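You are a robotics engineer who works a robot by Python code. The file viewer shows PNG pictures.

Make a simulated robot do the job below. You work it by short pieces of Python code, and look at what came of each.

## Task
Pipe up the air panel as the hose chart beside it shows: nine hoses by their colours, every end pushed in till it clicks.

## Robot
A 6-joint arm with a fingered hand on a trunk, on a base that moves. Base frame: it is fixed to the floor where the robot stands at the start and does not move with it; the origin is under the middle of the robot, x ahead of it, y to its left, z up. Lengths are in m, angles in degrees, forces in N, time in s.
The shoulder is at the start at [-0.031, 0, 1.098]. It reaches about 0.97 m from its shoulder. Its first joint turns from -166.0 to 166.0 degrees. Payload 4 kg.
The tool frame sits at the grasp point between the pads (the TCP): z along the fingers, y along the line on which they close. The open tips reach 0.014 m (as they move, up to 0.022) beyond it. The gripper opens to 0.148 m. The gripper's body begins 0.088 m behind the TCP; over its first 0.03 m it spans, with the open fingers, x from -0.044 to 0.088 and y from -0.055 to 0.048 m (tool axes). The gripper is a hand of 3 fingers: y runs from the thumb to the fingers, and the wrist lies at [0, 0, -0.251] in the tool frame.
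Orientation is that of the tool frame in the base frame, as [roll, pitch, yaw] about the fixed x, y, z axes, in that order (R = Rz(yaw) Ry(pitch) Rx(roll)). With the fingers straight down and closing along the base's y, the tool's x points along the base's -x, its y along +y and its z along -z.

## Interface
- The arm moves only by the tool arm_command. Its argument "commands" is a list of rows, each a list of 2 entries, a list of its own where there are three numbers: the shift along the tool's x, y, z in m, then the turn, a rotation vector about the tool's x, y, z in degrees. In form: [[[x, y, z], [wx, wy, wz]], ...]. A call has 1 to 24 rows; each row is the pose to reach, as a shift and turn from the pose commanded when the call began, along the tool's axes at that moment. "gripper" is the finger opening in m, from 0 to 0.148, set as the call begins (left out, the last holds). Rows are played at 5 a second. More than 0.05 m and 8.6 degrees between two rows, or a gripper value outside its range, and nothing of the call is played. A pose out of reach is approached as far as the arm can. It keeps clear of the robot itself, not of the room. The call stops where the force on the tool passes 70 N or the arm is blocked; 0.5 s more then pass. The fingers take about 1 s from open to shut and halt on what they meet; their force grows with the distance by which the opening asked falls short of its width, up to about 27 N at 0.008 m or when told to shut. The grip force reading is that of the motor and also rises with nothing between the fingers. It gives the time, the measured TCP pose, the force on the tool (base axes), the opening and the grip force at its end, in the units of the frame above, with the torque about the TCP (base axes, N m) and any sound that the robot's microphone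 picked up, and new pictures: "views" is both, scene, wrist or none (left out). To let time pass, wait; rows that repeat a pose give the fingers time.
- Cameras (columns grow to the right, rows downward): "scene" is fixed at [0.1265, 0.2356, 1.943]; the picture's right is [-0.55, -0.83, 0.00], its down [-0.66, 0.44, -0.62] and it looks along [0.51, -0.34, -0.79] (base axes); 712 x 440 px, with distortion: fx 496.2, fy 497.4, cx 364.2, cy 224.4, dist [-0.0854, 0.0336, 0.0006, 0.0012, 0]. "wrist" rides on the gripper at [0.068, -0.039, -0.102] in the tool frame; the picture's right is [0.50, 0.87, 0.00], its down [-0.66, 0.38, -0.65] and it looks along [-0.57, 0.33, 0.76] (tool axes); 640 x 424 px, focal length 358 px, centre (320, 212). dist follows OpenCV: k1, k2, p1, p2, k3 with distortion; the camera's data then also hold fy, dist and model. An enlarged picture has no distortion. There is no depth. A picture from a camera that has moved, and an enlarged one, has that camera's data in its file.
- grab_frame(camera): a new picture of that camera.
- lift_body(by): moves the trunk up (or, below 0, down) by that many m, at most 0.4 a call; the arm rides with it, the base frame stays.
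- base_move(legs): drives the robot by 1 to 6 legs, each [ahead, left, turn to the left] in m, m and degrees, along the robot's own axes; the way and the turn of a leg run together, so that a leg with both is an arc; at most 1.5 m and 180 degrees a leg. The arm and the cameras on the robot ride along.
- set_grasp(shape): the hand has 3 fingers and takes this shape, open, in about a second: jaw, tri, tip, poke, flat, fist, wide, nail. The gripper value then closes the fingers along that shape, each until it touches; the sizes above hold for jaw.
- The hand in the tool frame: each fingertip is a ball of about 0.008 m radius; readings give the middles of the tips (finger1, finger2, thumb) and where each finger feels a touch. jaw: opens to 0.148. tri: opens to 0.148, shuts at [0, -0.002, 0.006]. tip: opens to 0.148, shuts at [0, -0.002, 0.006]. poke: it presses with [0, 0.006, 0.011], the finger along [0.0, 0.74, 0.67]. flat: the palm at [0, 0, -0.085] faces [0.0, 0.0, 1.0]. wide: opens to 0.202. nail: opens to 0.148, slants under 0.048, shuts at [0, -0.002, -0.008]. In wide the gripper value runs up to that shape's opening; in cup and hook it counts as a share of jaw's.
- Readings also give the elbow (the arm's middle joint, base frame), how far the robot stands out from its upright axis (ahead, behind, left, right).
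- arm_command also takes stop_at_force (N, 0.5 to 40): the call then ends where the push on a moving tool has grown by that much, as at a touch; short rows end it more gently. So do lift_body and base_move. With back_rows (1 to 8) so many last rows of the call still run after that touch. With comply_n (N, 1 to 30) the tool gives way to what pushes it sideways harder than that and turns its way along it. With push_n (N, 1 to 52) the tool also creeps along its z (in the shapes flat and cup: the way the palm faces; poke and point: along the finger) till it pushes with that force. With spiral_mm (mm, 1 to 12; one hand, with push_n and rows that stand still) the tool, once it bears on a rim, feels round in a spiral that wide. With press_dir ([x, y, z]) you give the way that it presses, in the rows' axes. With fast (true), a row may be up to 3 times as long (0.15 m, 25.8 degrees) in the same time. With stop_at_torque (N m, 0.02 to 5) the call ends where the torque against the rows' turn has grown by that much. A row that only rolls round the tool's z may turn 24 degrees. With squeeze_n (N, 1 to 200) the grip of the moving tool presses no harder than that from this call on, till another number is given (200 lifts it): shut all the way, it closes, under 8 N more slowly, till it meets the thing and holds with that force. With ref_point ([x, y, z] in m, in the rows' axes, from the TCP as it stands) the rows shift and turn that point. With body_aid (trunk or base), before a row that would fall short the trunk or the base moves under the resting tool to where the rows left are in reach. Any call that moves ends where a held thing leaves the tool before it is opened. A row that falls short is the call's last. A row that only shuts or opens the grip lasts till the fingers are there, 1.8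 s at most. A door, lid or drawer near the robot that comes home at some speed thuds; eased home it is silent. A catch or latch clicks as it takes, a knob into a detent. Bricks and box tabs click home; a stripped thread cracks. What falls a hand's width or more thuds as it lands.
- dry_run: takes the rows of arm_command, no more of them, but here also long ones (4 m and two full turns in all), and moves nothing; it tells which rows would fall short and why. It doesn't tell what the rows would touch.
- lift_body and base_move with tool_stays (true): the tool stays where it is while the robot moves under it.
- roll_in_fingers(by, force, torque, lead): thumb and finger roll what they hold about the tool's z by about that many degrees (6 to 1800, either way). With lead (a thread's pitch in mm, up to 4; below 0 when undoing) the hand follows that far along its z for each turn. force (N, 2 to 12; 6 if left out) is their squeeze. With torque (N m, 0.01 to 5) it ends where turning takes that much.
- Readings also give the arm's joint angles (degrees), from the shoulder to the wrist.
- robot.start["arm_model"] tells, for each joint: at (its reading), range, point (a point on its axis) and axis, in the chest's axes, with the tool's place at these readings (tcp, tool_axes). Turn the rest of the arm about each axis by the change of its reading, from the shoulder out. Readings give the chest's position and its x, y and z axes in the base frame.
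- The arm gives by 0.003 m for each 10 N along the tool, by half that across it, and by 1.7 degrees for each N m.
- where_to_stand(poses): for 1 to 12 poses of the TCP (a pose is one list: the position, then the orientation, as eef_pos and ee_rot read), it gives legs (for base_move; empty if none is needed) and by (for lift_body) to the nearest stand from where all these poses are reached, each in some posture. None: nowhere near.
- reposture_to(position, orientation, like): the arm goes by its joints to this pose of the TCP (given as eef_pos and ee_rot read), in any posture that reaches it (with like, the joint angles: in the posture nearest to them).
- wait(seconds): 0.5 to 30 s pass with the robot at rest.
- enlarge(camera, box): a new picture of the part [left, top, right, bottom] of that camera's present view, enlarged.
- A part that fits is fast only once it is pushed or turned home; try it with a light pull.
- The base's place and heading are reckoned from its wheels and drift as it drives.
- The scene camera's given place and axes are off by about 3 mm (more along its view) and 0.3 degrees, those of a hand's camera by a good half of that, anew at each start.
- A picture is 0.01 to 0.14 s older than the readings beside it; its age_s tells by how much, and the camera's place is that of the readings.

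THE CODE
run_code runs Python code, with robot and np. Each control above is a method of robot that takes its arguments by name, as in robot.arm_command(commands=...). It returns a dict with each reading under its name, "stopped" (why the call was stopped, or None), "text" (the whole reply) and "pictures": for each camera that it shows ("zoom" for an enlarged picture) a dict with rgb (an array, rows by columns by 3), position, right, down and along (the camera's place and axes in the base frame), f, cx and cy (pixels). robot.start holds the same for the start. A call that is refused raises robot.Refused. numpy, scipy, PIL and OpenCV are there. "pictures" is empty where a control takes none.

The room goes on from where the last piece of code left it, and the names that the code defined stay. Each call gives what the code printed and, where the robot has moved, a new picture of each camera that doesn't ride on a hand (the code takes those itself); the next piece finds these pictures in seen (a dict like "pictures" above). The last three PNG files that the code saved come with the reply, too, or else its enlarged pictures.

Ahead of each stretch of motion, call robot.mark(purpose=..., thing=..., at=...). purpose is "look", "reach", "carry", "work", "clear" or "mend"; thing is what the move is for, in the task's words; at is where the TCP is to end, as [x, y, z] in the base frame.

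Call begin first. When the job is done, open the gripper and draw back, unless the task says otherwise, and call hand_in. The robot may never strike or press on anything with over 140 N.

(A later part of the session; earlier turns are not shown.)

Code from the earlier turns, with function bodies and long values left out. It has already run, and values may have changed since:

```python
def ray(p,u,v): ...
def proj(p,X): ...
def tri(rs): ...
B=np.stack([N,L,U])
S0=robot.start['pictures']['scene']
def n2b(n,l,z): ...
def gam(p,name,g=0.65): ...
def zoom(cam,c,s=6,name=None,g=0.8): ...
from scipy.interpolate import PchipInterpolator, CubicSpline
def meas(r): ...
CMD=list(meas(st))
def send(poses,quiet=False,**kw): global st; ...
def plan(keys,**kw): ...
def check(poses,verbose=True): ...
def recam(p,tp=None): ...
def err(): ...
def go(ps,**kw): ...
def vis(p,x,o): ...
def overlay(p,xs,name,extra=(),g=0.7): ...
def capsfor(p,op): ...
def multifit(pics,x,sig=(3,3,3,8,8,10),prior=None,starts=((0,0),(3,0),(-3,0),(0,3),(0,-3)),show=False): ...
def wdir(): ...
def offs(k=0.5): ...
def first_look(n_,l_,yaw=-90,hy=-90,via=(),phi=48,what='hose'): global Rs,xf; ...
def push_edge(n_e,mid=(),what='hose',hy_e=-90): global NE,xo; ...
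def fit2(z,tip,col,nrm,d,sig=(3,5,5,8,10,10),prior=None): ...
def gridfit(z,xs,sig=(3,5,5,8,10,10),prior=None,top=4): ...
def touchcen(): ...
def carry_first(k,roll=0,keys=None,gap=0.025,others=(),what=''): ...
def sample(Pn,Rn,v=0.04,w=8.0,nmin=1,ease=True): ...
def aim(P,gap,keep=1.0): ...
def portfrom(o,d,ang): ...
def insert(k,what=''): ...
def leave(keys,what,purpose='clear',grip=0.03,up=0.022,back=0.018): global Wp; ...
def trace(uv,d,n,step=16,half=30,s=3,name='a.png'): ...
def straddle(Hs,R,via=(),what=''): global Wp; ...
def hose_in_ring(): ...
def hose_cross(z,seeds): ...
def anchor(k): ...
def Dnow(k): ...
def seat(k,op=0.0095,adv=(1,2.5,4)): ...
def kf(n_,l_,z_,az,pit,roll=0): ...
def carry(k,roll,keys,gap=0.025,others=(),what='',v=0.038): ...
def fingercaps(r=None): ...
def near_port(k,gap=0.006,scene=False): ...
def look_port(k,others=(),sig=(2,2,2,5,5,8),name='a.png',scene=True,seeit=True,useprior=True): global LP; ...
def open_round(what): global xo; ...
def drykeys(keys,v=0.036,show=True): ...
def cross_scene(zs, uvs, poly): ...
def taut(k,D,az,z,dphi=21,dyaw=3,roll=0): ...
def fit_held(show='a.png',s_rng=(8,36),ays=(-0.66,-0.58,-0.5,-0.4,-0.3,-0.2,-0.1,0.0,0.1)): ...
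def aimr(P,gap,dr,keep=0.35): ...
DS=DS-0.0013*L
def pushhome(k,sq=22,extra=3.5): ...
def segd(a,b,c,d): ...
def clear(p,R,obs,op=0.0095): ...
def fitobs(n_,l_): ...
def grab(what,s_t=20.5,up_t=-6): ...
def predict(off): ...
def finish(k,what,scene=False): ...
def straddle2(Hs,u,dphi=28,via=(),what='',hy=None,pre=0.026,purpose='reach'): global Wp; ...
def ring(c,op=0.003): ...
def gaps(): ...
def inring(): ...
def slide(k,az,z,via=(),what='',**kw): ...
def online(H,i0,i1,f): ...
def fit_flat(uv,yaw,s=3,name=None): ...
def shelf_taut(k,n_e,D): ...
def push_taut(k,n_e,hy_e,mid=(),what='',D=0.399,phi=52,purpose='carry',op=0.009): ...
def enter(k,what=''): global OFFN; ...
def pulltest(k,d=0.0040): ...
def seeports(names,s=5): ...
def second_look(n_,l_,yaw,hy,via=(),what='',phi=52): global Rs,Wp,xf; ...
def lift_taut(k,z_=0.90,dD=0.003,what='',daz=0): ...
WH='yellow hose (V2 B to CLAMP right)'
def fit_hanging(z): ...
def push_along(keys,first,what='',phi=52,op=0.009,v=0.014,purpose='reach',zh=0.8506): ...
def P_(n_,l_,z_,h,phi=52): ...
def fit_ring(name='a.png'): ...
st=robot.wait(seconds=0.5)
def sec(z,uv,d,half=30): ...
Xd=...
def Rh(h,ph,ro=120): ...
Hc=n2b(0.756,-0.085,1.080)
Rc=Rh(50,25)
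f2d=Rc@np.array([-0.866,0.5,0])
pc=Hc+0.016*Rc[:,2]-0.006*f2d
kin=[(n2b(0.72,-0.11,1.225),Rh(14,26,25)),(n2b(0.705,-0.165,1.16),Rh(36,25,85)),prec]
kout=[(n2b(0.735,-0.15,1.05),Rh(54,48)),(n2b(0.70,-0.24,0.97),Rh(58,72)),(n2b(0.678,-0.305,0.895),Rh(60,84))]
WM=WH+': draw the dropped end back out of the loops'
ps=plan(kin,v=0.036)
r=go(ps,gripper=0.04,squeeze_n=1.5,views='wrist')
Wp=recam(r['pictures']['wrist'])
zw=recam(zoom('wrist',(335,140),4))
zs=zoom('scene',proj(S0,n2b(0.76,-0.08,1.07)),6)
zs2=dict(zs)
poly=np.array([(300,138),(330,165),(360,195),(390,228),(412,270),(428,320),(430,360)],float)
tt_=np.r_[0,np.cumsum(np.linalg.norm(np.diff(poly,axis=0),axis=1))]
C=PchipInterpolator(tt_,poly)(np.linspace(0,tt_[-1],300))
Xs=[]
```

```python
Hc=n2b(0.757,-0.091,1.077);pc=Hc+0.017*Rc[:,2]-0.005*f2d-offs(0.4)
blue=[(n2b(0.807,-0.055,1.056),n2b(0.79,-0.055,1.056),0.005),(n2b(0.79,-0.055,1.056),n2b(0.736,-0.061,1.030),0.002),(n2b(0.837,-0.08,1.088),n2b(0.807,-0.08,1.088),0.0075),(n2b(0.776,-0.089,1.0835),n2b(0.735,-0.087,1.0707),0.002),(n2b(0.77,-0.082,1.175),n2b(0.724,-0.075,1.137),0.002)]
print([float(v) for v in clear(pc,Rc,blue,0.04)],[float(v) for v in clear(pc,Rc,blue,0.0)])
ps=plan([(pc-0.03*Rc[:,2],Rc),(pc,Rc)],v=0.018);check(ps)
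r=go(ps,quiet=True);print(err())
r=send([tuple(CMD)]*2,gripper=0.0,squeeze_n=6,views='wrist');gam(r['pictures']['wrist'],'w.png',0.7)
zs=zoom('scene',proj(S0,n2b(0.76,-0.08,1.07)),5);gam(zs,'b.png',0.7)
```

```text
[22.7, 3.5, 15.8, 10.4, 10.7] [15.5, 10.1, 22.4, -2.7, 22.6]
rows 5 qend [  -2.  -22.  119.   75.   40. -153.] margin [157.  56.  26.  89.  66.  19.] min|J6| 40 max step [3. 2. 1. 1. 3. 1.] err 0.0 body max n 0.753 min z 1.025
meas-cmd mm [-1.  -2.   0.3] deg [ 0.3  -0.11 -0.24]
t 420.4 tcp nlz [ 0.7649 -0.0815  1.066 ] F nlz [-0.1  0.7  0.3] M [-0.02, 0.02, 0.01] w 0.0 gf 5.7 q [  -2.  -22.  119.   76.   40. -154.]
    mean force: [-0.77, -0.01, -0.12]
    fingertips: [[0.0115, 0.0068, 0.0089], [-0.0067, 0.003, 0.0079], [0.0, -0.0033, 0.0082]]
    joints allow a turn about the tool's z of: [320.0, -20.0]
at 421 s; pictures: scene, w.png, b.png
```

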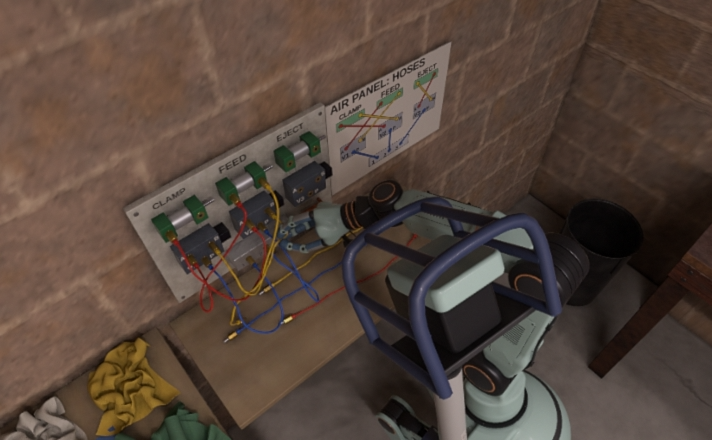

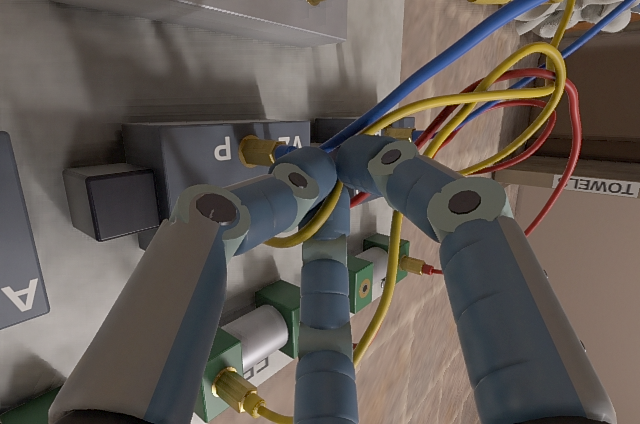

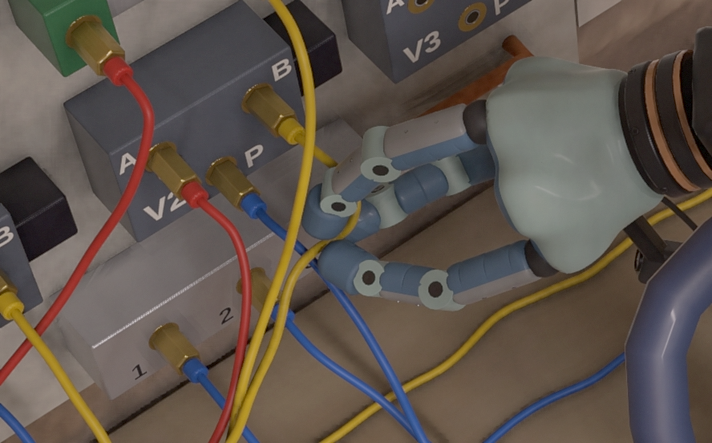

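```python
ps=plan([(n2b(0.748,-0.118,1.058),Rh(52,42)),(n2b(0.725,-0.175,1.03),Rh(55,60))],v=0.016);check(ps)
robot.mark(purpose='mend',thing=WM,at=kout[-1][0].tolist())
r=go(ps,gripper=0.0,squeeze_n=1.5,views='wrist');gam(r['pictures']['wrist'],'w.png',0.7)
zs=zoom('scene',proj(S0,n2b(0.73,-0.06,1.03)),3.4);gam(zs,'b.png',0.7)
```

```text
rows 9 qend [   4.  -19.  103.   27.   66. -122.] margin [160.  62.  28.  88.  49.  18.] min|J6| 40 max step [ 1.  1.  4. 12.  4. 10.] err 0.0 body max n 0.752 min z 1.033
t 422.9 tcp nlz [ 0.7245 -0.178   1.0319] F nlz [ 0.1 -0.4  0. ] M [-0.01, 0.0, -0.02] w 0.0 gf 1.5 q [   5.  -19.  103.   28.   66. -123.]
    fingertips: [[0.0068, 0.0042, 0.0067], [-0.0098, 0.0044, 0.009], [0.0004, -0.0044, 0.0058]]
    joints allow a turn about the tool's z of: [290.0, -50.0]
at 423 s; pictures: scene, w.png, b.png
```

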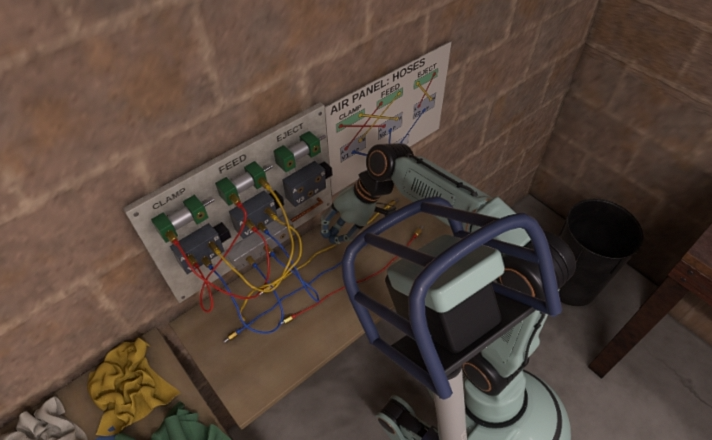

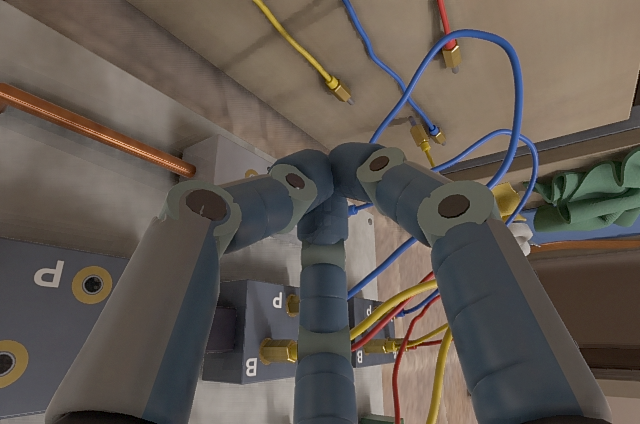

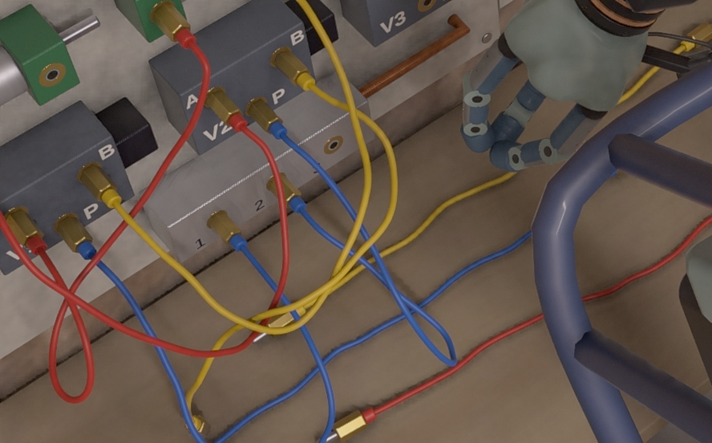

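```python
zw=recam(zoom('wrist',(385,315),4));gam(zw,'a.png',0.7)
zs=zoom('scene',proj(S0,n2b(0.75,-0.08,1.07)),6);gam(zs,'b.png',0.7);zs2=dict(zs);zs2['position']=np.array(zs['position'])+DS
```

```text
at 425 s; pictures: a.png, b.png
```

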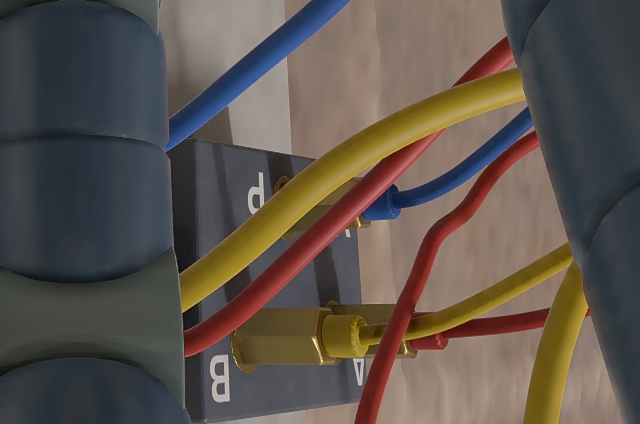

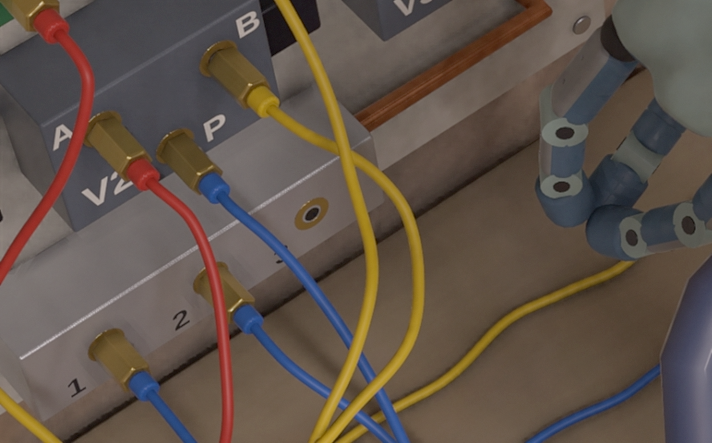

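```python
def crossz(zw,zs2,uvs,poly):
    poly=np.array(poly,float);tt_=np.r_[0,np.cumsum(np.linalg.norm(np.diff(poly,axis=0),axis=1))];C=PchipInterpolator(tt_,poly)(np.linspace(0,tt_[-1],300));Xs=[]
    for uv in uvs:
        best=min((tri([ray(zw,*uv),ray(zs2,*c)]) for c in C),key=lambda b:b[1][0]);Xs.append(best[0]);print(np.round(B@best[0]*1000,1),round(best[1][0]*1000,2))
    return Xs
Xs=crossz(zw,zs2,[(200,280),(270,215),(340,165),(420,120),(500,90)],[(280,115),(315,137),(355,160),(390,188),(412,230),(418,285),(411,335),(385,378),(350,415)])
for uv,d in [((200,280),(1,-0.9)),((340,165),(1,-0.7)),((420,120),(1,-0.5))]: sec(zw,uv,d,28)
dseg=[(Xs[i],Xs[i+1],0.002) for i in range(4)]
obs_=[blue[0],blue[1],blue[2],blue[4]]
Rk=Rh(75,74)
for op in (0.06,):
  r_=op/2+0.008
  for tipl in (-0.076,-0.08):
    tip=n2b(0.756,tipl,1.036);pk=tip-Rk@np.array([-0.866*r_,0.5*r_,0.006]);print(np.round(B@pk*1000))
    for back in (0,0.02,0.04,0.06):
        q_=pk-back*Rk[:,2];print(op,tipl,back,[float(v) for v in clear(q_,Rk,obs_,op)],min(clear(q_,Rk,dseg,op)))
```

```text
[ 759.   -99.4 1079.4] 0.07
[ 747.3 -100.9 1071.4] 0.08
[ 738.3  -98.1 1065.4] 0.06
[ 729.   -92.6 1059.7] 0.03
[ 720.2  -85.7 1055.7] 0.07
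[200. 280.] [ 753.3 -109.5 1079.5]
[341. 166.] [ 722.8 -132.3 1068.4]
[420. 120.] [ 725.2 -102.4 1060.8]
[ 746. -113. 1031.]
0.06 -0.076 0 [18.8, 3.3, 31.1, 19.1] 18.5
0.06 -0.076 0.02 [27.5, 16.0, 32.4, 13.4] 12.3
0.06 -0.076 0.04 [37.5, 32.5, 34.4, 3.8] 1.2
0.06 -0.076 0.06 [51.0, 50.4, 39.5, -5.7] 6.3
[ 746. -117. 1031.]
0.06 -0.08 0 [20.3, 7.0, 29.9, 23.0] 15.9
0.06 -0.08 0.02 [29.7, 19.4, 31.7, 15.9] 8.6
0.06 -0.08 0.04 [40.0, 35.2, 34.5, 6.3] -2.8
0.06 -0.08 0.06 [53.3, 52.7, 40.4, -3.2] 5.2
at 425 s; pictures: none, as the robot has not moved
```

```python
def f2pose(n_,l_,z_,h,ph,op=0.06):
    r_=op/2+0.008;R=Rh(h,ph);return (n2b(n_,l_,z_)-R@np.array([-0.866*r_,0.5*r_,0.006])-offs(0.3),R)
ks=[f2pose(0.748,-0.135,1.092,66,50),f2pose(0.754,-0.094,1.091,72,50),f2pose(0.755,-0.078,1.068,74,62),f2pose(0.755,-0.076,1.037,75,74)]
ps=plan(ks,v=0.02);check(ps)
for p,R in ps: print([float(v) for v in clear(p,R,obs_,0.06)],min(clear(p,R,dseg,0.06)))
robot.mark(purpose='mend',thing=WM,at=ks[-1][0].tolist())
if min(min(clear(p,R,dseg,0.06)) for p,R in ps)>-0.5:
    r=go(ps,gripper=0.06,views='wrist');print(err());gam(r['pictures']['wrist'],'w.png',0.7)
    zs=zoom('scene',proj(S0,n2b(0.75,-0.08,1.07)),5);gam(zs,'b.png',0.7)
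```

```text
rows 10 qend [ -13.   -5.   83.   11.   80. -119.] margin [151.  65.  44. 122.  35.  32.] min|J6| 66 max step [5. 2. 4. 9. 4. 7.] err 0.0 body max n 0.785 min z 1.075
[85.7, 76.2, 69.5, 62.5] 31.0
[86.1, 80.5, 70.5, 55.9] 31.0
[83.6, 81.6, 64.7, 48.0] 28.2
[68.6, 67.4, 51.3, 31.6] 13.0
[54.1, 53.4, 40.5, 14.8] 1.7
[39.6, 37.7, 35.3, 5.2] 4.3
[29.5, 23.2, 33.6, 10.0] 10.5
[24.7, 10.4, 33.1, 16.5] 16.7
[20.8, 4.8, 32.6, 20.4] 21.6
[19.4, 2.7, 32.2, 18.1] 19.5
t 427.7 tcp nlz [ 0.7453 -0.1149  1.0327] F nlz [0.1 0.1 0. ] M [-0.04, 0.01, 0.02] w 0.0604 gf 0.2 q [ -12.   -5.   83.   11.   80. -120.]
    fingertips: [[0.0324, 0.0196, 0.0058], [-0.0323, 0.0181, 0.006], [-0.0002, -0.0379, 0.0062]]
    joints allow a turn about the tool's z of: [290.0, -50.0]
meas-cmd mm [ 0.  -2.9  1. ] deg [ 0.23 -0.18  0.26]
at 428 s; pictures: scene, w.png, b.png
```

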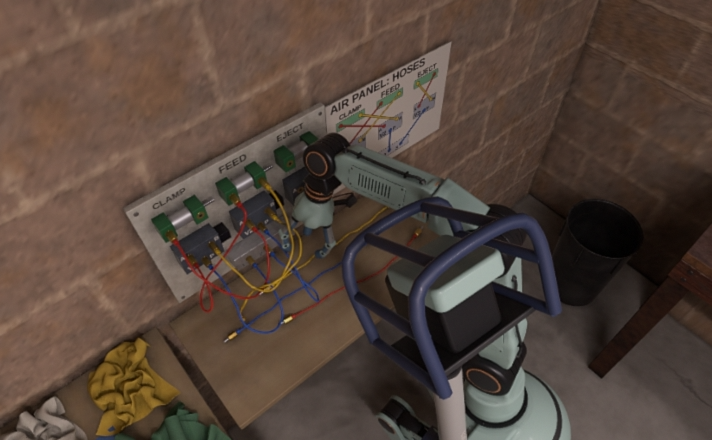

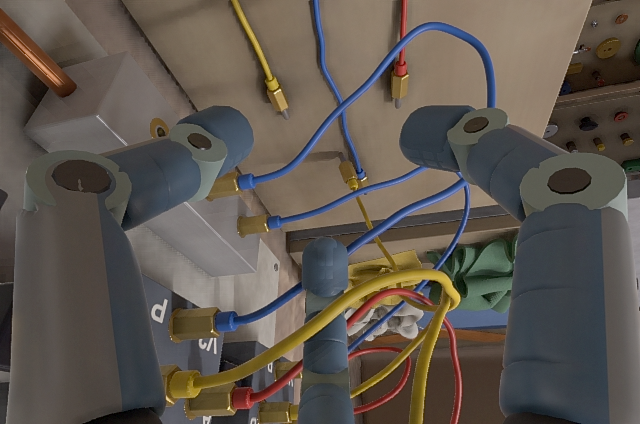

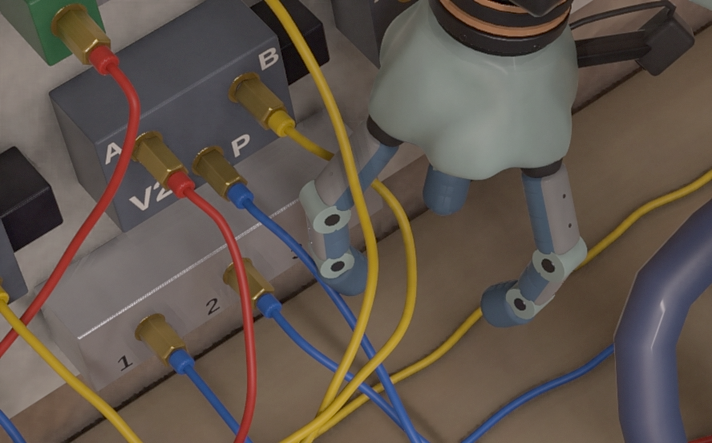

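```python
ks=[(n2b(0.738,-0.155,1.008),Rh(72,78)),(n2b(0.715,-0.215,0.965),Rh(66,84))]
ps=plan(ks,v=0.016);check(ps)
robot.mark(purpose='mend',thing=WM,at=n2b(0.68,-0.30,0.895).tolist())
r=go(ps,gripper=0.0,squeeze_n=8,views='wrist');print(err());gam(r['pictures']['wrist'],'w.png',0.7)
zs=zoom('scene',proj(S0,n2b(0.73,-0.08,1.0)),3.2);gam(zs,'b.png',0.7)
```

```text
rows 10 qend [  -3.  -10.   99.    5.   74. -119.] margin [152.  74.  48. 153.  35.  52.] min|J6| 74 max step [1. 1. 2. 1. 1. 1.] err 0.0 body max n 0.785 min z 1.048
t 430.2 tcp nlz [ 0.7172 -0.2119  0.9666] F nlz [5.8 9.5 7.6] M [-0.21, 0.07, 0.01] w 0.0176 gf 0.1 q [  -3.  -10.   98.    5.   74. -120.]
    fingertips: [[0.0088, 0.0042, 0.0075], [-0.0491, 0.026, 0.0056], [0.0003, -0.0037, 0.0064]]
    joints allow a turn about the tool's z of: [290.0, -50.0]
meas-cmd mm [2.2 3.1 1.6] deg [ 0.11 -0.17  0.2 ]
at 430 s; pictures: scene, w.png, b.png
```

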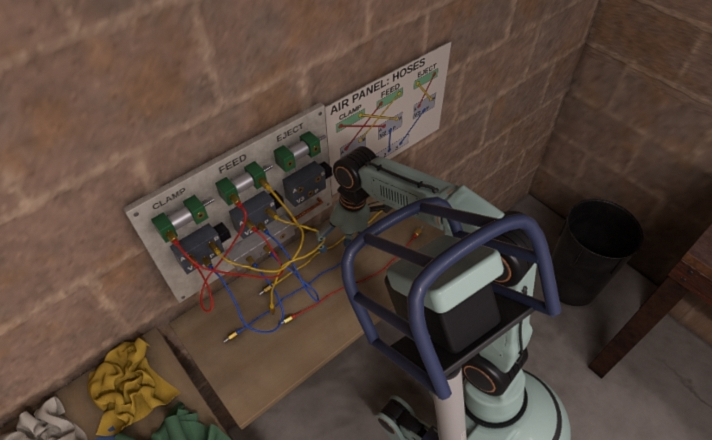

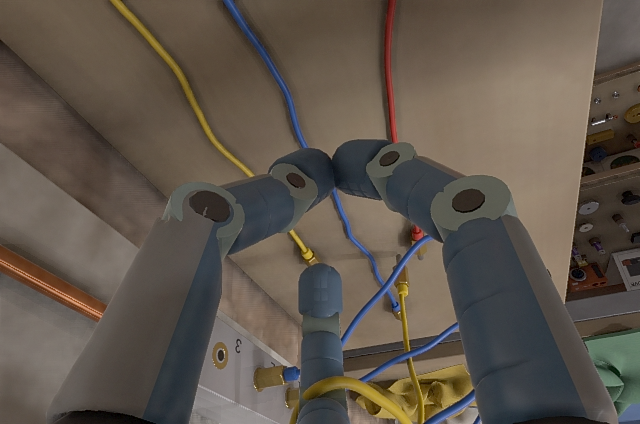

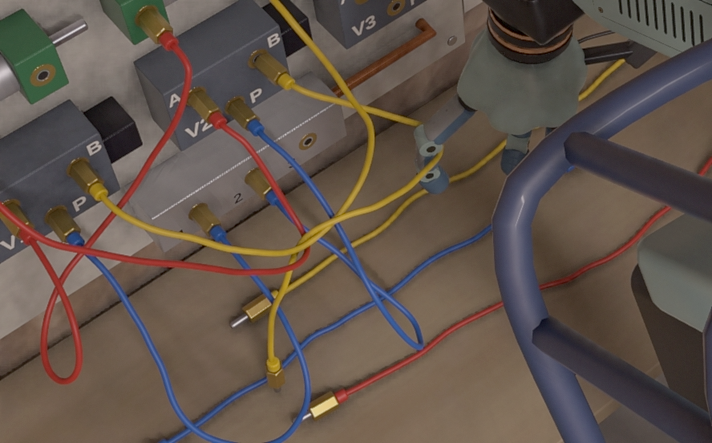

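```python
t,R=meas(st);cs=fingercaps();K=cs[4][1];A=anchor('2B');print('K',np.round(B@K*1000),'radius',np.linalg.norm(K-A));Kt=R.T@(K-t)
def Kpose(n_,l_,z_,h,ph=84):
    R=Rh(h,ph);return (n2b(n_,l_,z_)-R@Kt,R)
ks=[Kpose(0.69,-0.155,1.0,52),Kpose(0.642,-0.148,0.987,40)]
for p,R_ in ks: print(np.linalg.norm(p+R_@Kt-A))
ps=plan(ks,v=0.012);check(ps)
r=go(ps,stop_at_force=8,views='wrist');print(err());gam(r['pictures']['wrist'],'w.png',0.7)
zs=zoom('scene',proj(S0,n2b(0.70,-0.08,1.0)),3.2);gam(zs,'b.png',0.7)
```

```text
K [ 752. -137. 1015.] radius 0.10746342494240042
0.1642170118749394
0.2046607403437344
rows 14 qend [-16. -31. 124.  -2.  68. -79.] margin [148.  53.  23. 159.  41.  52.] min|J6| 68 max step [2. 2. 2. 1. 1. 5.] err 0.0 body max n 0.753 min z 1.021
t 434.1 tcp nlz [ 0.7039 -0.2108  0.9704] F nlz [ 8.6 10.4  7.3] M [-0.19, 0.12, -0.03] w 0.0099 gf 8.3 q [  -4.  -12.  100.    4.   74. -115.]
    fingertips: [[0.005, 0.0078, 0.0084], [-0.0426, 0.0214, 0.0039], [0.0004, -0.001, 0.0066]]
    joints allow a turn about the tool's z of: [280.0, -50.0]
    stopped in row 3: the force on the tool changed by as much as was asked; the commanded pose now lies on the row's line, as far along as the tool got
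meas-cmd mm [0. 0. 0.] deg [0. 0. 0.]
at 434 s; pictures: scene, w.png, b.png
```

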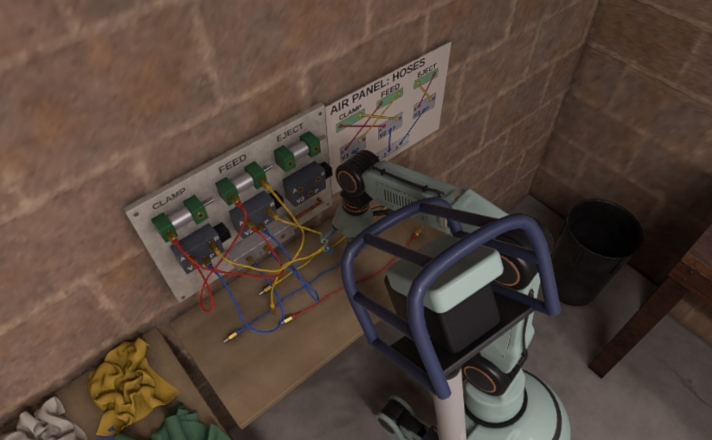

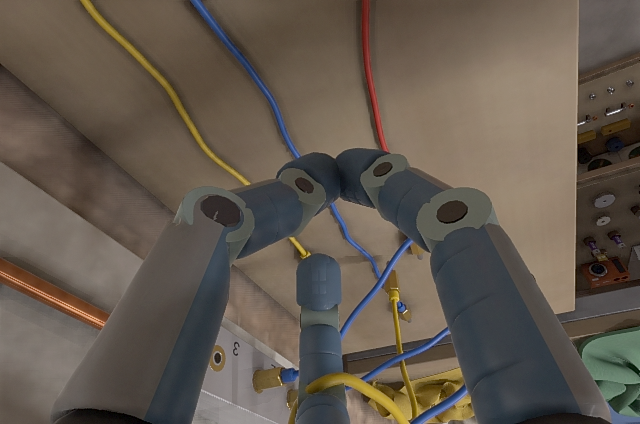

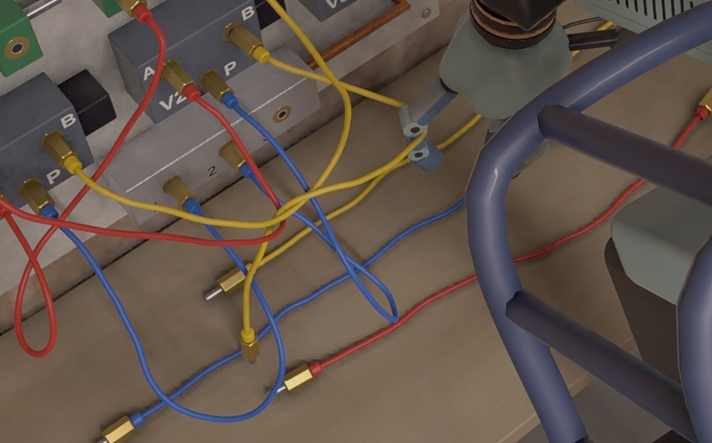

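```python
Kt=np.array([-0.034,0.019,-0.040])
ks=[Kpose(0.75,-0.150,1.028,66),Kpose(0.762,-0.174,1.06,76),Kpose(0.770,-0.182,1.09,82)]
for p,R_ in ks: print(np.linalg.norm(p+R_@Kt-A))
ps=plan(ks,v=0.016);check(ps)
robot.mark(purpose='mend',thing=WM,at=ks[-1][0].tolist())
r=go(ps,views='wrist');print(err());gam(r['pictures']['wrist'],'w.png',0.7)
zs=zoom('scene',proj(S0,n2b(0.72,-0.06,1.02)),3.2);gam(zs,'b.png',0.7)
```

```text
0.10833835082576382
0.10806572509846055
0.1087802962005323
rows 10 qend [  -1.   -1.   74.    6.   92. -135.] margin [156.  72.  47. 158.  23.  37.] min|J6| 74 max step [2. 2. 4. 1. 3. 5.] err 0.0 body max n 0.816 min z 1.054
t 436.9 tcp nlz [ 0.7618 -0.2188  1.0446] F nlz [0.7 2.1 0.2] M [-0.15, 0.0, 0.02] w 0.0 gf 0.9 q [  -1.   -2.   75.    6.   91. -136.]
    fingertips: [[0.0065, 0.0058, 0.0094], [-0.0175, 0.0095, 0.0065], [0.0001, -0.0042, 0.007]]
    joints allow a turn about the tool's z of: [300.0, -30.0]
meas-cmd mm [-2.8 -2.7 -1.5] deg [ 0.1  -0.21  0.29]
at 437 s; pictures: scene, w.png, b.png
```

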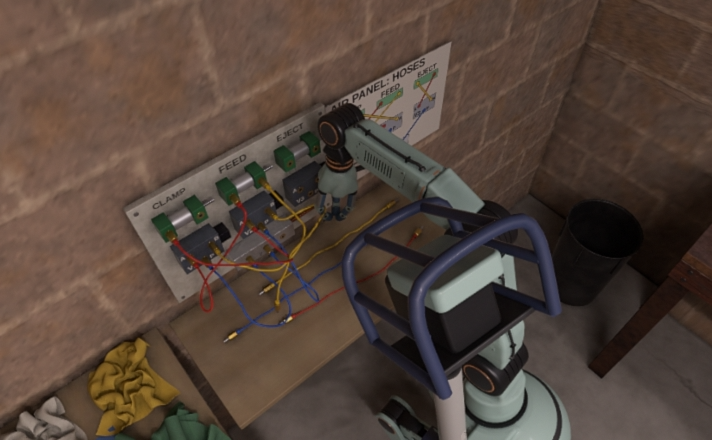

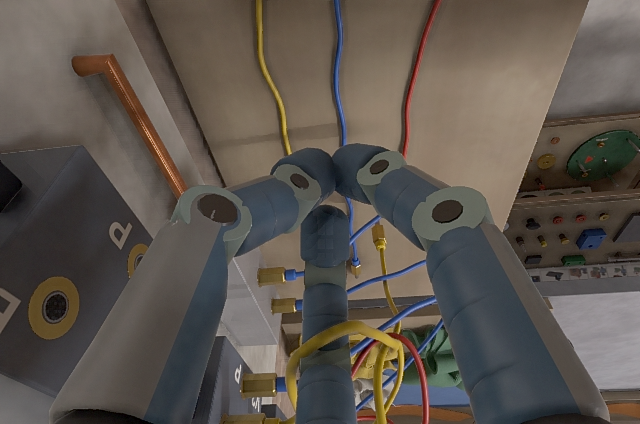

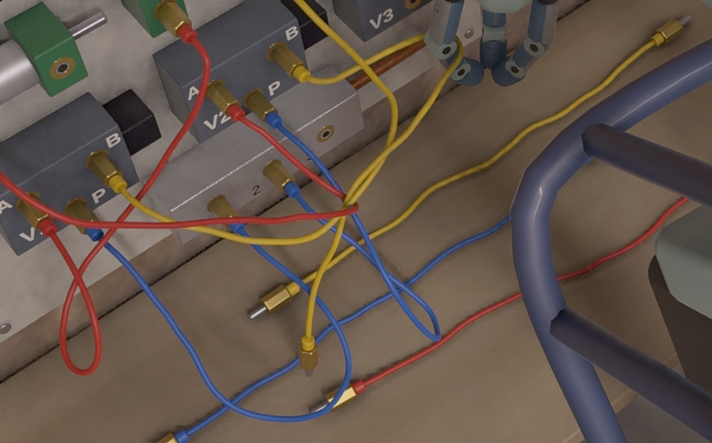

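```python
def K2(n_,l_,z_,h,ph=84,op=0.07):
    R=Rh(h,ph);r_=0.039+0.45*op/2;return (n2b(n_,l_,z_)-R@np.array([-0.866*r_,0.5*r_,-0.04]),R)
ks=[K2(0.752,-0.150,1.06,70),K2(0.728,-0.122,1.04,52)]
ps=plan(ks,v=0.016);check(ps)
r=go(ps,gripper=0.07,views='wrist');print(err());gam(r['pictures']['wrist'],'w.png',0.7)
zs=zoom('scene',proj(S0,n2b(0.72,-0.06,1.02)),3.6);gam(zs,'b.png',0.7)
```

```text
rows 9 qend [-14. -12.  96.  -0.  77. -93.] margin [150.  72.  51. 158.  24.  36.] min|J6| 77 max step [2. 2. 4. 1. 3. 7.] err 0.0 body max n 0.811 min z 1.077
t 439.8 tcp nlz [ 0.6956 -0.1638  0.991 ] F nlz [-0.1  0.6  0.6] M [-0.02, 0.02, 0.01] w 0.0695 gf 0.1 q [-14. -12.  98.   0.  76. -94.]
    fingertips: [[0.0372, 0.0228, 0.0061], [-0.0388, 0.0207, 0.0068], [-0.0002, -0.0431, 0.0055]]
    joints allow a turn about the tool's z of: [260.0, -70.0]
meas-cmd mm [-1.4 -2.2 -3.5] deg [ 0.31 -0.53  0.31]
at 440 s; pictures: scene, w.png, b.png
```

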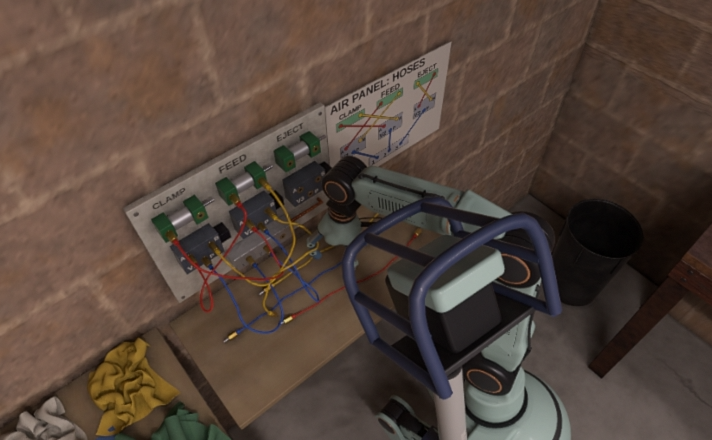

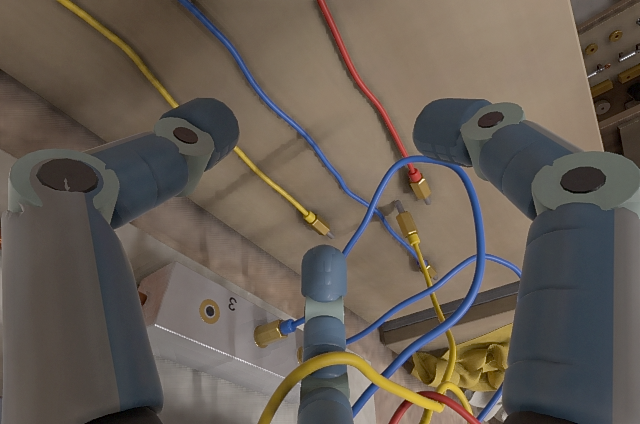

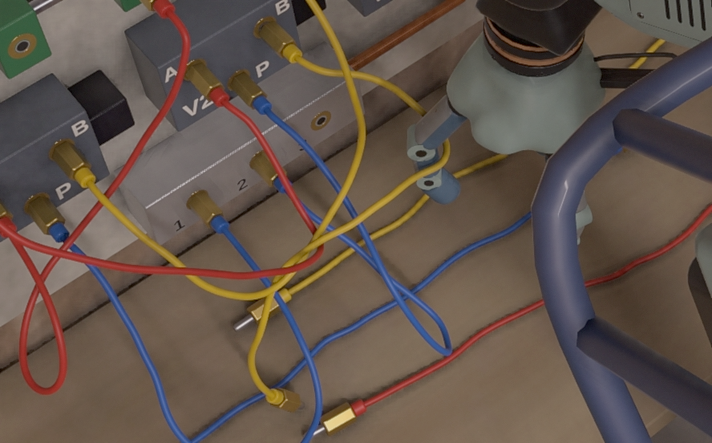

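```python
Kt=np.array([-0.866*0.055,0.5*0.055,-0.04])
cs=fingercaps();t,R=meas(st);print(np.round(R.T@(cs[4][1]-t)*1000),np.round(B@cs[4][1]*1000),np.round(B@cs[3][0]*1000))
ks=[Kpose(0.722,-0.100,1.036,44,82),Kpose(0.712,-0.083,1.04,36,80),Kpose(0.685,-0.080,1.036,28,80),Kpose(0.652,-0.084,1.028,24,80)]
ps=plan(ks,v=0.014);check(ps)
for p,R_ in ps: print(np.round(B@(p+R_@Kt)*1000),round(np.linalg.norm(p+R_@Kt-A),3),[float(v) for v in clear(p,R_,[(n2b(0.736,-0.061,1.03),n2b(0.683,-0.054,0.997),0.002),(n2b(0.683,-0.054,0.997),n2b(0.655,-0.06,0.93),0.002),blue[4]],0.07)])
r=go(ps,squeeze_n=10,views='wrist');print(err());gam(r['pictures']['wrist'],'w.png',0.7)
zs=zoom('scene',proj(S0,n2b(0.70,-0.05,1.0)),3.6);gam(zs,'b.png',0.7)
```

```text
[-66.  37. -38.] [ 740. -108. 1037.] [ 724. -130.  990.]
rows 11 qend [-37. -22. 111. -12.  70. -40.] margin [127.  62.  36. 152.  39.  78.] min|J6| 70 max step [3. 2. 2. 2. 2. 8.] err 0.0 body max n 0.736 min z 1.057
[ 727. -117. 1038.] 0.101 [27.8, 64.6, 53.8]
[ 725. -107. 1036.] 0.101 [18.6, 55.5, 47.2]
[ 721.  -98. 1036.] 0.101 [10.5, 46.1, 42.0]
[ 717.  -88. 1039.] 0.102 [4.7, 36.4, 38.5]
[ 710.  -82. 1040.] 0.108 [3.8, 26.7, 40.7]
[ 699.  -80. 1039.] 0.118 [5.4, 18.6, 49.2]
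[ 687.  -80. 1036.] 0.13 [8.7, 13.9, 60.4]
[ 675.  -81. 1034.] 0.142 [13.3, 14.1, 73.1]
[ 663.  -83. 1031.] 0.155 [18.0, 18.0, 86.1]
[ 655.  -84. 1029.] 0.162 [21.8, 21.8, 93.9]
[ 652.  -84. 1028.] 0.166 [23.5, 23.5, 97.2]
t 442.5 tcp nlz [ 0.6079 -0.1059  0.9778] F nlz [11.3  0.8  4.1] M [-0.05, 0.33, -0.09] w 0.0702 gf 0.0 q [-36. -22. 112. -11.  69. -41.]
    fingertips: [[0.0372, 0.0228, 0.0061], [-0.0384, 0.0213, 0.0064], [-0.0002, -0.0431, 0.0055]]
    joints allow a turn about the tool's z of: [210.0, -130.0]
meas-cmd mm [-1.  -2.7 -1.3] deg [ 0.38  0.21 -0.3 ]
at 443 s; pictures: scene, w.png, b.png
```

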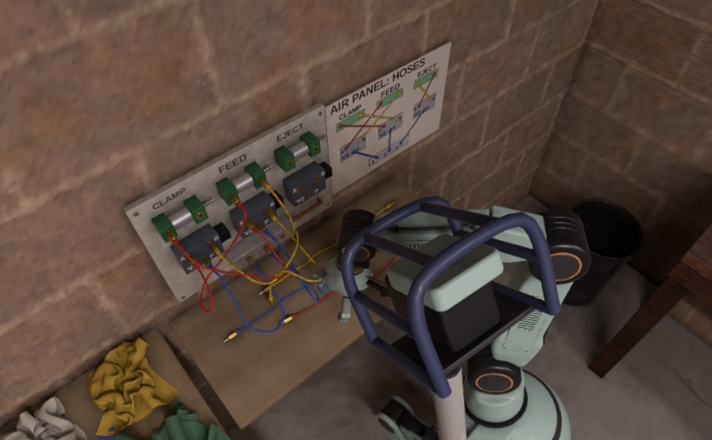

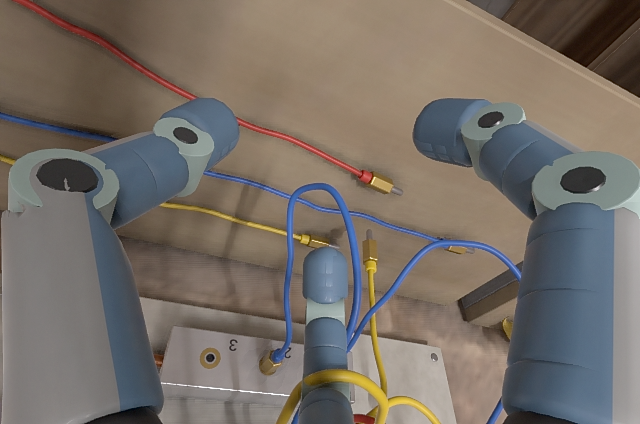

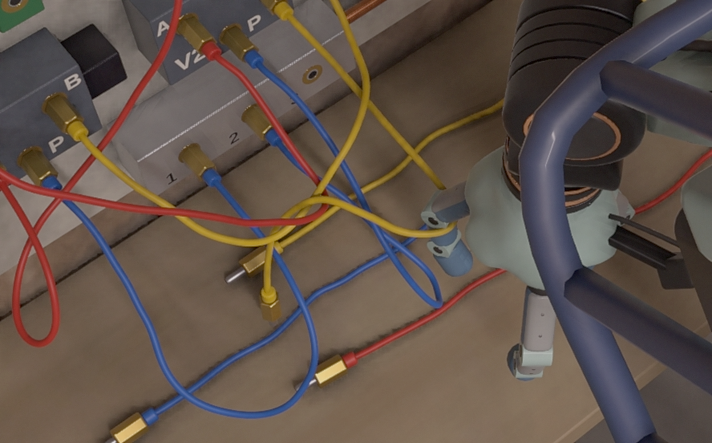

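```python
import inspect
names=[k for k,v in globals().items() if callable(v) and getattr(v,'__module__',None)=='__main__' or (hasattr(v,'__code__') and not k.startswith('_'))]
print(names)
r=robot.grab_frame(camera='scene'); 
from PIL import Image
Image.fromarray(r['pictures']['scene']['rgb']).save('s.png')
r2=robot.grab_frame(camera='wrist')
Image.fromarray(r2['pictures']['wrist']['rgb']).save('w.png')
print(r2['text'])
```

```text
['save', 'least_squares', 'ray', 'proj', 'tri', 'onplane', 'Rgrip', 'eul', 'pose', 'fk', 'ik', 'chest', 'n2b', 'path', 'chest_sh', 'rowk', 'portk', 'Rg', 'ev', 'gam', 'zoom', 'fitpts', 'f', 'crop', 'meas', 'qof', 'chof', 'torows', 'brief', 'send', 'dense', 'sample', 'plan', 'handpts', 'check', 'dry', 'pinch_off', 'grip_pose', 'dirl', 'jdense', 'jplan', 'drytest', 'intool', 'comps', 'outline', 'lab', 'samp', 'fingermask', 'avec', 'refine', 'un', 'search', 'overlay', 'ER', 'recam', 'wzoom', 'camnow', 'err', 'toolpose', 'after_stop', 'tipsw', 'showtips', 'pp', 'touches', 'fitfree', 'ed', 'from2', 'relpose', 'rel', 'holdprior', 'carryx', 'hold', 'align', 'port_pose', 'reach_ok', 'ringfit', 'seeports', 'portfrom', 'scenetie', 'aim', 'look_port', 'depth', 'portprior', 'hosesec', 'w2z', 'tracehose', 'cage', 'fithand', 'go', 'fingercaps', 'hidden', 'vis', 'draw', 'setshape', 'addcal', 'capsfor', 'multifit', 'pulltest', 'wdir', 'offs', 'first_look', 'push_edge', 'fit2', 'gridfit', 'fit_hanging', 'fit_held', 'touchcen', 'carry_first', 'near_port', 'enter', 'pushhome', 'insert', 'leave', 'trace', 'straddle', 'hose_in_ring', 'hose_cross', 'anchor', 'taut', 'slide', 'Dnow', 'seat', 'kf', 'carry', 'open_round', 'grab', 'drykeys', 'cross_scene', 'straddle2', 'aimr', 'segd', 'clear', 'fitobs', 'predict', 'finish', 'ring', 'gaps', 'inring', 'online', 'fit_flat',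 'shelf_taut', 'push_taut', 'lift_taut', 'second_look', 'push_along', 'P_', 'fit_ring', 'sec', 'Rh', 'crossz', 'f2pose', 'Kpose', 'K2']
taken
at 444 s; pictures: s.png, w.png
```

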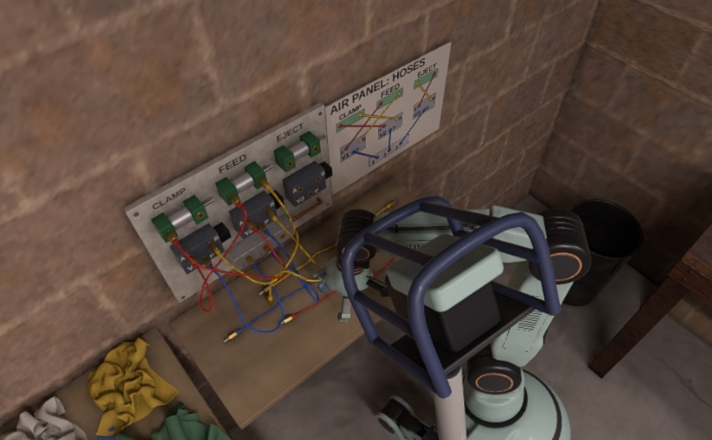

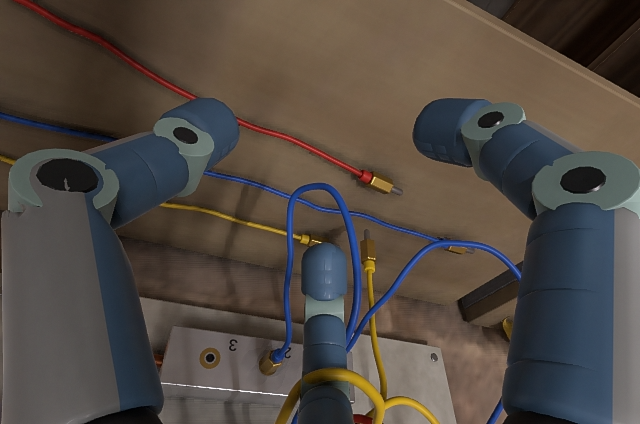

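```python
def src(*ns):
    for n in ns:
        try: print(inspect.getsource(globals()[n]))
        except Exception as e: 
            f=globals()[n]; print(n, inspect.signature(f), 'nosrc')
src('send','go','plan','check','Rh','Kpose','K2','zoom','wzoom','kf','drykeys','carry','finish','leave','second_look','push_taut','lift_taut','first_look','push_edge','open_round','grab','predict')
```

```text
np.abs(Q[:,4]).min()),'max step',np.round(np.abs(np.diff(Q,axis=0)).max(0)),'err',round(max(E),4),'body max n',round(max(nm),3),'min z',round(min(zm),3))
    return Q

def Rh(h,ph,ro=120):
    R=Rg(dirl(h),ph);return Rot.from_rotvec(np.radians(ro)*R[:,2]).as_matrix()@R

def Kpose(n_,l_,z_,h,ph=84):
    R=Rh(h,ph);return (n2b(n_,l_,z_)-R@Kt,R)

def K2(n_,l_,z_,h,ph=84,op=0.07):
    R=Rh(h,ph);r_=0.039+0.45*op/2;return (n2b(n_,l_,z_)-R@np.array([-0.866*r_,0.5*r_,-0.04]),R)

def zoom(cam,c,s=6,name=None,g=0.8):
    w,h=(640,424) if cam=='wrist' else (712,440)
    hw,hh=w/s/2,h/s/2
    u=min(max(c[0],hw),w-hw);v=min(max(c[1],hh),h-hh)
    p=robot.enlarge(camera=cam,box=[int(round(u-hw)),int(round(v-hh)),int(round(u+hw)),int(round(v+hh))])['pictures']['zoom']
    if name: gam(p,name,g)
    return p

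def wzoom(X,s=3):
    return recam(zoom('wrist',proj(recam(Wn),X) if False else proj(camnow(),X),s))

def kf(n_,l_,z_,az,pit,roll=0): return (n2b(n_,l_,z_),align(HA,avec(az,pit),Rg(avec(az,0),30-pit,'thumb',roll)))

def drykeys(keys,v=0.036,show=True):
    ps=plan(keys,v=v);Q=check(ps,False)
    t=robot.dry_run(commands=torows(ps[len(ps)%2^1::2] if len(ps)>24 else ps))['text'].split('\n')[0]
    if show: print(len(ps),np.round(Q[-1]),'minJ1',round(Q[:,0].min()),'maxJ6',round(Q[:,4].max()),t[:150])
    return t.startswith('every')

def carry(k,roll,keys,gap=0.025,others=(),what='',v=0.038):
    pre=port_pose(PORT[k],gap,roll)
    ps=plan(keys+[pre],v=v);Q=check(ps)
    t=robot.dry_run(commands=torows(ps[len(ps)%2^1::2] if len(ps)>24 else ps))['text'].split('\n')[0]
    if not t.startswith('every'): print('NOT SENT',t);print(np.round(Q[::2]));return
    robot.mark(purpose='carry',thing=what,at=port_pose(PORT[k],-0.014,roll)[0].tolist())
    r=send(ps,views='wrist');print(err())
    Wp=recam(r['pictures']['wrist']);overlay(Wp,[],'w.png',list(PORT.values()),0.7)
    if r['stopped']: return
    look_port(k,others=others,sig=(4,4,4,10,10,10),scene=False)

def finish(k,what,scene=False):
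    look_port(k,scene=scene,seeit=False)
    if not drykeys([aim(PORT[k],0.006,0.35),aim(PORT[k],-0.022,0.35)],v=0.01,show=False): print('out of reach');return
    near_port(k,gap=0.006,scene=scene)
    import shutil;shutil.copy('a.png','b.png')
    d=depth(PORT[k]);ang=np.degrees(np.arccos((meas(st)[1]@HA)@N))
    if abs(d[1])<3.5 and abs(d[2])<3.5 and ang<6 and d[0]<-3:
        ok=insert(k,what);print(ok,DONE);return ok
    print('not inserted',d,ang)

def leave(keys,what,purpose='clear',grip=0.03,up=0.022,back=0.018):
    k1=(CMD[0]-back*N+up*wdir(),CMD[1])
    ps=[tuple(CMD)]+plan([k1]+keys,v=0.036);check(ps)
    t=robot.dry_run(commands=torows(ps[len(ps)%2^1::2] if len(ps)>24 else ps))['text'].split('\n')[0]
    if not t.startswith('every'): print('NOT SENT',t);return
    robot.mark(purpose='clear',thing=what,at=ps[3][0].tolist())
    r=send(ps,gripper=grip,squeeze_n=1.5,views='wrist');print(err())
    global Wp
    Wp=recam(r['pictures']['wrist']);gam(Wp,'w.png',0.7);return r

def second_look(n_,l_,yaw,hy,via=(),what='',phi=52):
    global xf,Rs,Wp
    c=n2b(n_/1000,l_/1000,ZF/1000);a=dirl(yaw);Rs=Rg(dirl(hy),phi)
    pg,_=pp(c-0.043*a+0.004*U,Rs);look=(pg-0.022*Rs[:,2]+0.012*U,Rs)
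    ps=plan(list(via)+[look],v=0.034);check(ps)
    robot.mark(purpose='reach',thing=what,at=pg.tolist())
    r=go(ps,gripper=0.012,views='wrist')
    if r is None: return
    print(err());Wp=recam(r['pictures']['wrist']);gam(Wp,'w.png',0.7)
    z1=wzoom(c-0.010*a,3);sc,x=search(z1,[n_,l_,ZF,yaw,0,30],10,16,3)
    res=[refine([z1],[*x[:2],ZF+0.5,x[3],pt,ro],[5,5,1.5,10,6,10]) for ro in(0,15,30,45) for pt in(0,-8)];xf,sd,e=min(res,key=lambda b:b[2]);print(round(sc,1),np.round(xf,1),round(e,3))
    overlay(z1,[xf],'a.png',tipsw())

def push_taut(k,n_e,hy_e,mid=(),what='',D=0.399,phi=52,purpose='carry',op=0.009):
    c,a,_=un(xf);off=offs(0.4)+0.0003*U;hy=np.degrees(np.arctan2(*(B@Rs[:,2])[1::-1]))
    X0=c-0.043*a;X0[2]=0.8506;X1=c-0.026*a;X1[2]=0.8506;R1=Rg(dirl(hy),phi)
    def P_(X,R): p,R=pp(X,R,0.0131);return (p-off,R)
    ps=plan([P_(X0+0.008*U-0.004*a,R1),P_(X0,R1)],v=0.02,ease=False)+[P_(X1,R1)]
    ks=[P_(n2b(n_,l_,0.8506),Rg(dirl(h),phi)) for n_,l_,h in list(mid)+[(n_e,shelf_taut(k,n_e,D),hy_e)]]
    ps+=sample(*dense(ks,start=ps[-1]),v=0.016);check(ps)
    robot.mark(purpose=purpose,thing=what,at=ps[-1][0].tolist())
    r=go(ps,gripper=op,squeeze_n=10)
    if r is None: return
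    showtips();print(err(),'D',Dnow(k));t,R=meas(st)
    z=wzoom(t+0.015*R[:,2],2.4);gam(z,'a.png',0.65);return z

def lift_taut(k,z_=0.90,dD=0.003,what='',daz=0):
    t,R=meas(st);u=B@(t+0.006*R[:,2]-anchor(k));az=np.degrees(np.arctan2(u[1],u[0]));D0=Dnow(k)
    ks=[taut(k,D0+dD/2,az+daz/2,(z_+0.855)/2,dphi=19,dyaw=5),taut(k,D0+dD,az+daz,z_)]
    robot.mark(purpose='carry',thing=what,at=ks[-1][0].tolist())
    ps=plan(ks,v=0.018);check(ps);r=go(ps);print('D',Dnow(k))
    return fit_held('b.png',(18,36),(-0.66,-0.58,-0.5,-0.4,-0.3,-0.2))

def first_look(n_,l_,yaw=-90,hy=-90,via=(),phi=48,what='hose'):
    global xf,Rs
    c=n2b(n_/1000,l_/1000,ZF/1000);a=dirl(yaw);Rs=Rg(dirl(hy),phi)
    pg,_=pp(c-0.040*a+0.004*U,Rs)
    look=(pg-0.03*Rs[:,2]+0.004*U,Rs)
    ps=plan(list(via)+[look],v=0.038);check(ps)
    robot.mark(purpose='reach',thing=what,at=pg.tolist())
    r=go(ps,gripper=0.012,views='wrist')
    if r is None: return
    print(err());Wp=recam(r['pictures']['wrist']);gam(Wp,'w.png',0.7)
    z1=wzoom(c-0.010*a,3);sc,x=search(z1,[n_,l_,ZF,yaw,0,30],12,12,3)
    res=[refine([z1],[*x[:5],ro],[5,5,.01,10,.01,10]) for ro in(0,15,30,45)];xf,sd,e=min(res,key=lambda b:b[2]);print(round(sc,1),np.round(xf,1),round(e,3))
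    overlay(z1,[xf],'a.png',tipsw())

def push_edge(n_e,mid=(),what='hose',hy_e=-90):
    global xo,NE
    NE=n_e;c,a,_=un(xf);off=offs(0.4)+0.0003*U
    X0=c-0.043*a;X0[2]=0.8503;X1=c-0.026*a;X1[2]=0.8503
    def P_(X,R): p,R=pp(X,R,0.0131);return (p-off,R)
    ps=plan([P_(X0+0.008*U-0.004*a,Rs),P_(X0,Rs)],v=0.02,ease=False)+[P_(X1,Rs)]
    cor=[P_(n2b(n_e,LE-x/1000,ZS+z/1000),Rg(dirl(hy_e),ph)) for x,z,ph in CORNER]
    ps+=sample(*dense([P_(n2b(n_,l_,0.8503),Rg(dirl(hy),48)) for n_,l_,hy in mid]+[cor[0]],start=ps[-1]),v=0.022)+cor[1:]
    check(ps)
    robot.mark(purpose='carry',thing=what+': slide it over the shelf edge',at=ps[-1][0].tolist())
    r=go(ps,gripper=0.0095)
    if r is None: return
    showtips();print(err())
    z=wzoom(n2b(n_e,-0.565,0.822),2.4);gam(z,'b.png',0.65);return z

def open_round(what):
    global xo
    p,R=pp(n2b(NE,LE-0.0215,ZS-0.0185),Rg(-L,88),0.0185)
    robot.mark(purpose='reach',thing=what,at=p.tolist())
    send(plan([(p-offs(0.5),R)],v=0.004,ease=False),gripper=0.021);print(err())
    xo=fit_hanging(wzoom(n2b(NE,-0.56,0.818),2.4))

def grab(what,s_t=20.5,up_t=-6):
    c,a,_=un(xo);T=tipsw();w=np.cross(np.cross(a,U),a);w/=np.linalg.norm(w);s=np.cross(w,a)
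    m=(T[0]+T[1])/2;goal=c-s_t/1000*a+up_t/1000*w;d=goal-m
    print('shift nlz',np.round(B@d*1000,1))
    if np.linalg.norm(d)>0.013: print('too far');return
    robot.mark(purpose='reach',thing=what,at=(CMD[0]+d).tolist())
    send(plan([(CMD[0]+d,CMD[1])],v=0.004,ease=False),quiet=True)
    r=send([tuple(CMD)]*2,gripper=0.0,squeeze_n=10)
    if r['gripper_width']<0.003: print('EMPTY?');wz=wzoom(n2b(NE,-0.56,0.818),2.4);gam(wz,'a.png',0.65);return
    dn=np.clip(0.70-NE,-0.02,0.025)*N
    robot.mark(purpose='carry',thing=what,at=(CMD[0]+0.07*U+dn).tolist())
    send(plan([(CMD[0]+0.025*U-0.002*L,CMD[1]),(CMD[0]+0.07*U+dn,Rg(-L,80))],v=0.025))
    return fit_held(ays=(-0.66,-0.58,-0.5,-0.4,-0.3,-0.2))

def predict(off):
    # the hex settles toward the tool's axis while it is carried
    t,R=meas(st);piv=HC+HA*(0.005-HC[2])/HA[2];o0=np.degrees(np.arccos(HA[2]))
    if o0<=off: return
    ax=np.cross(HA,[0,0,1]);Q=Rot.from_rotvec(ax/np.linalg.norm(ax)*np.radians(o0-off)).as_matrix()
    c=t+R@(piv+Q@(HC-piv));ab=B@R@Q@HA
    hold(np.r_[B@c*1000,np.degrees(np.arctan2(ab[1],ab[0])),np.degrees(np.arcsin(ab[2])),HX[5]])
at 444 s; pictures: none, as the robot has not moved
```

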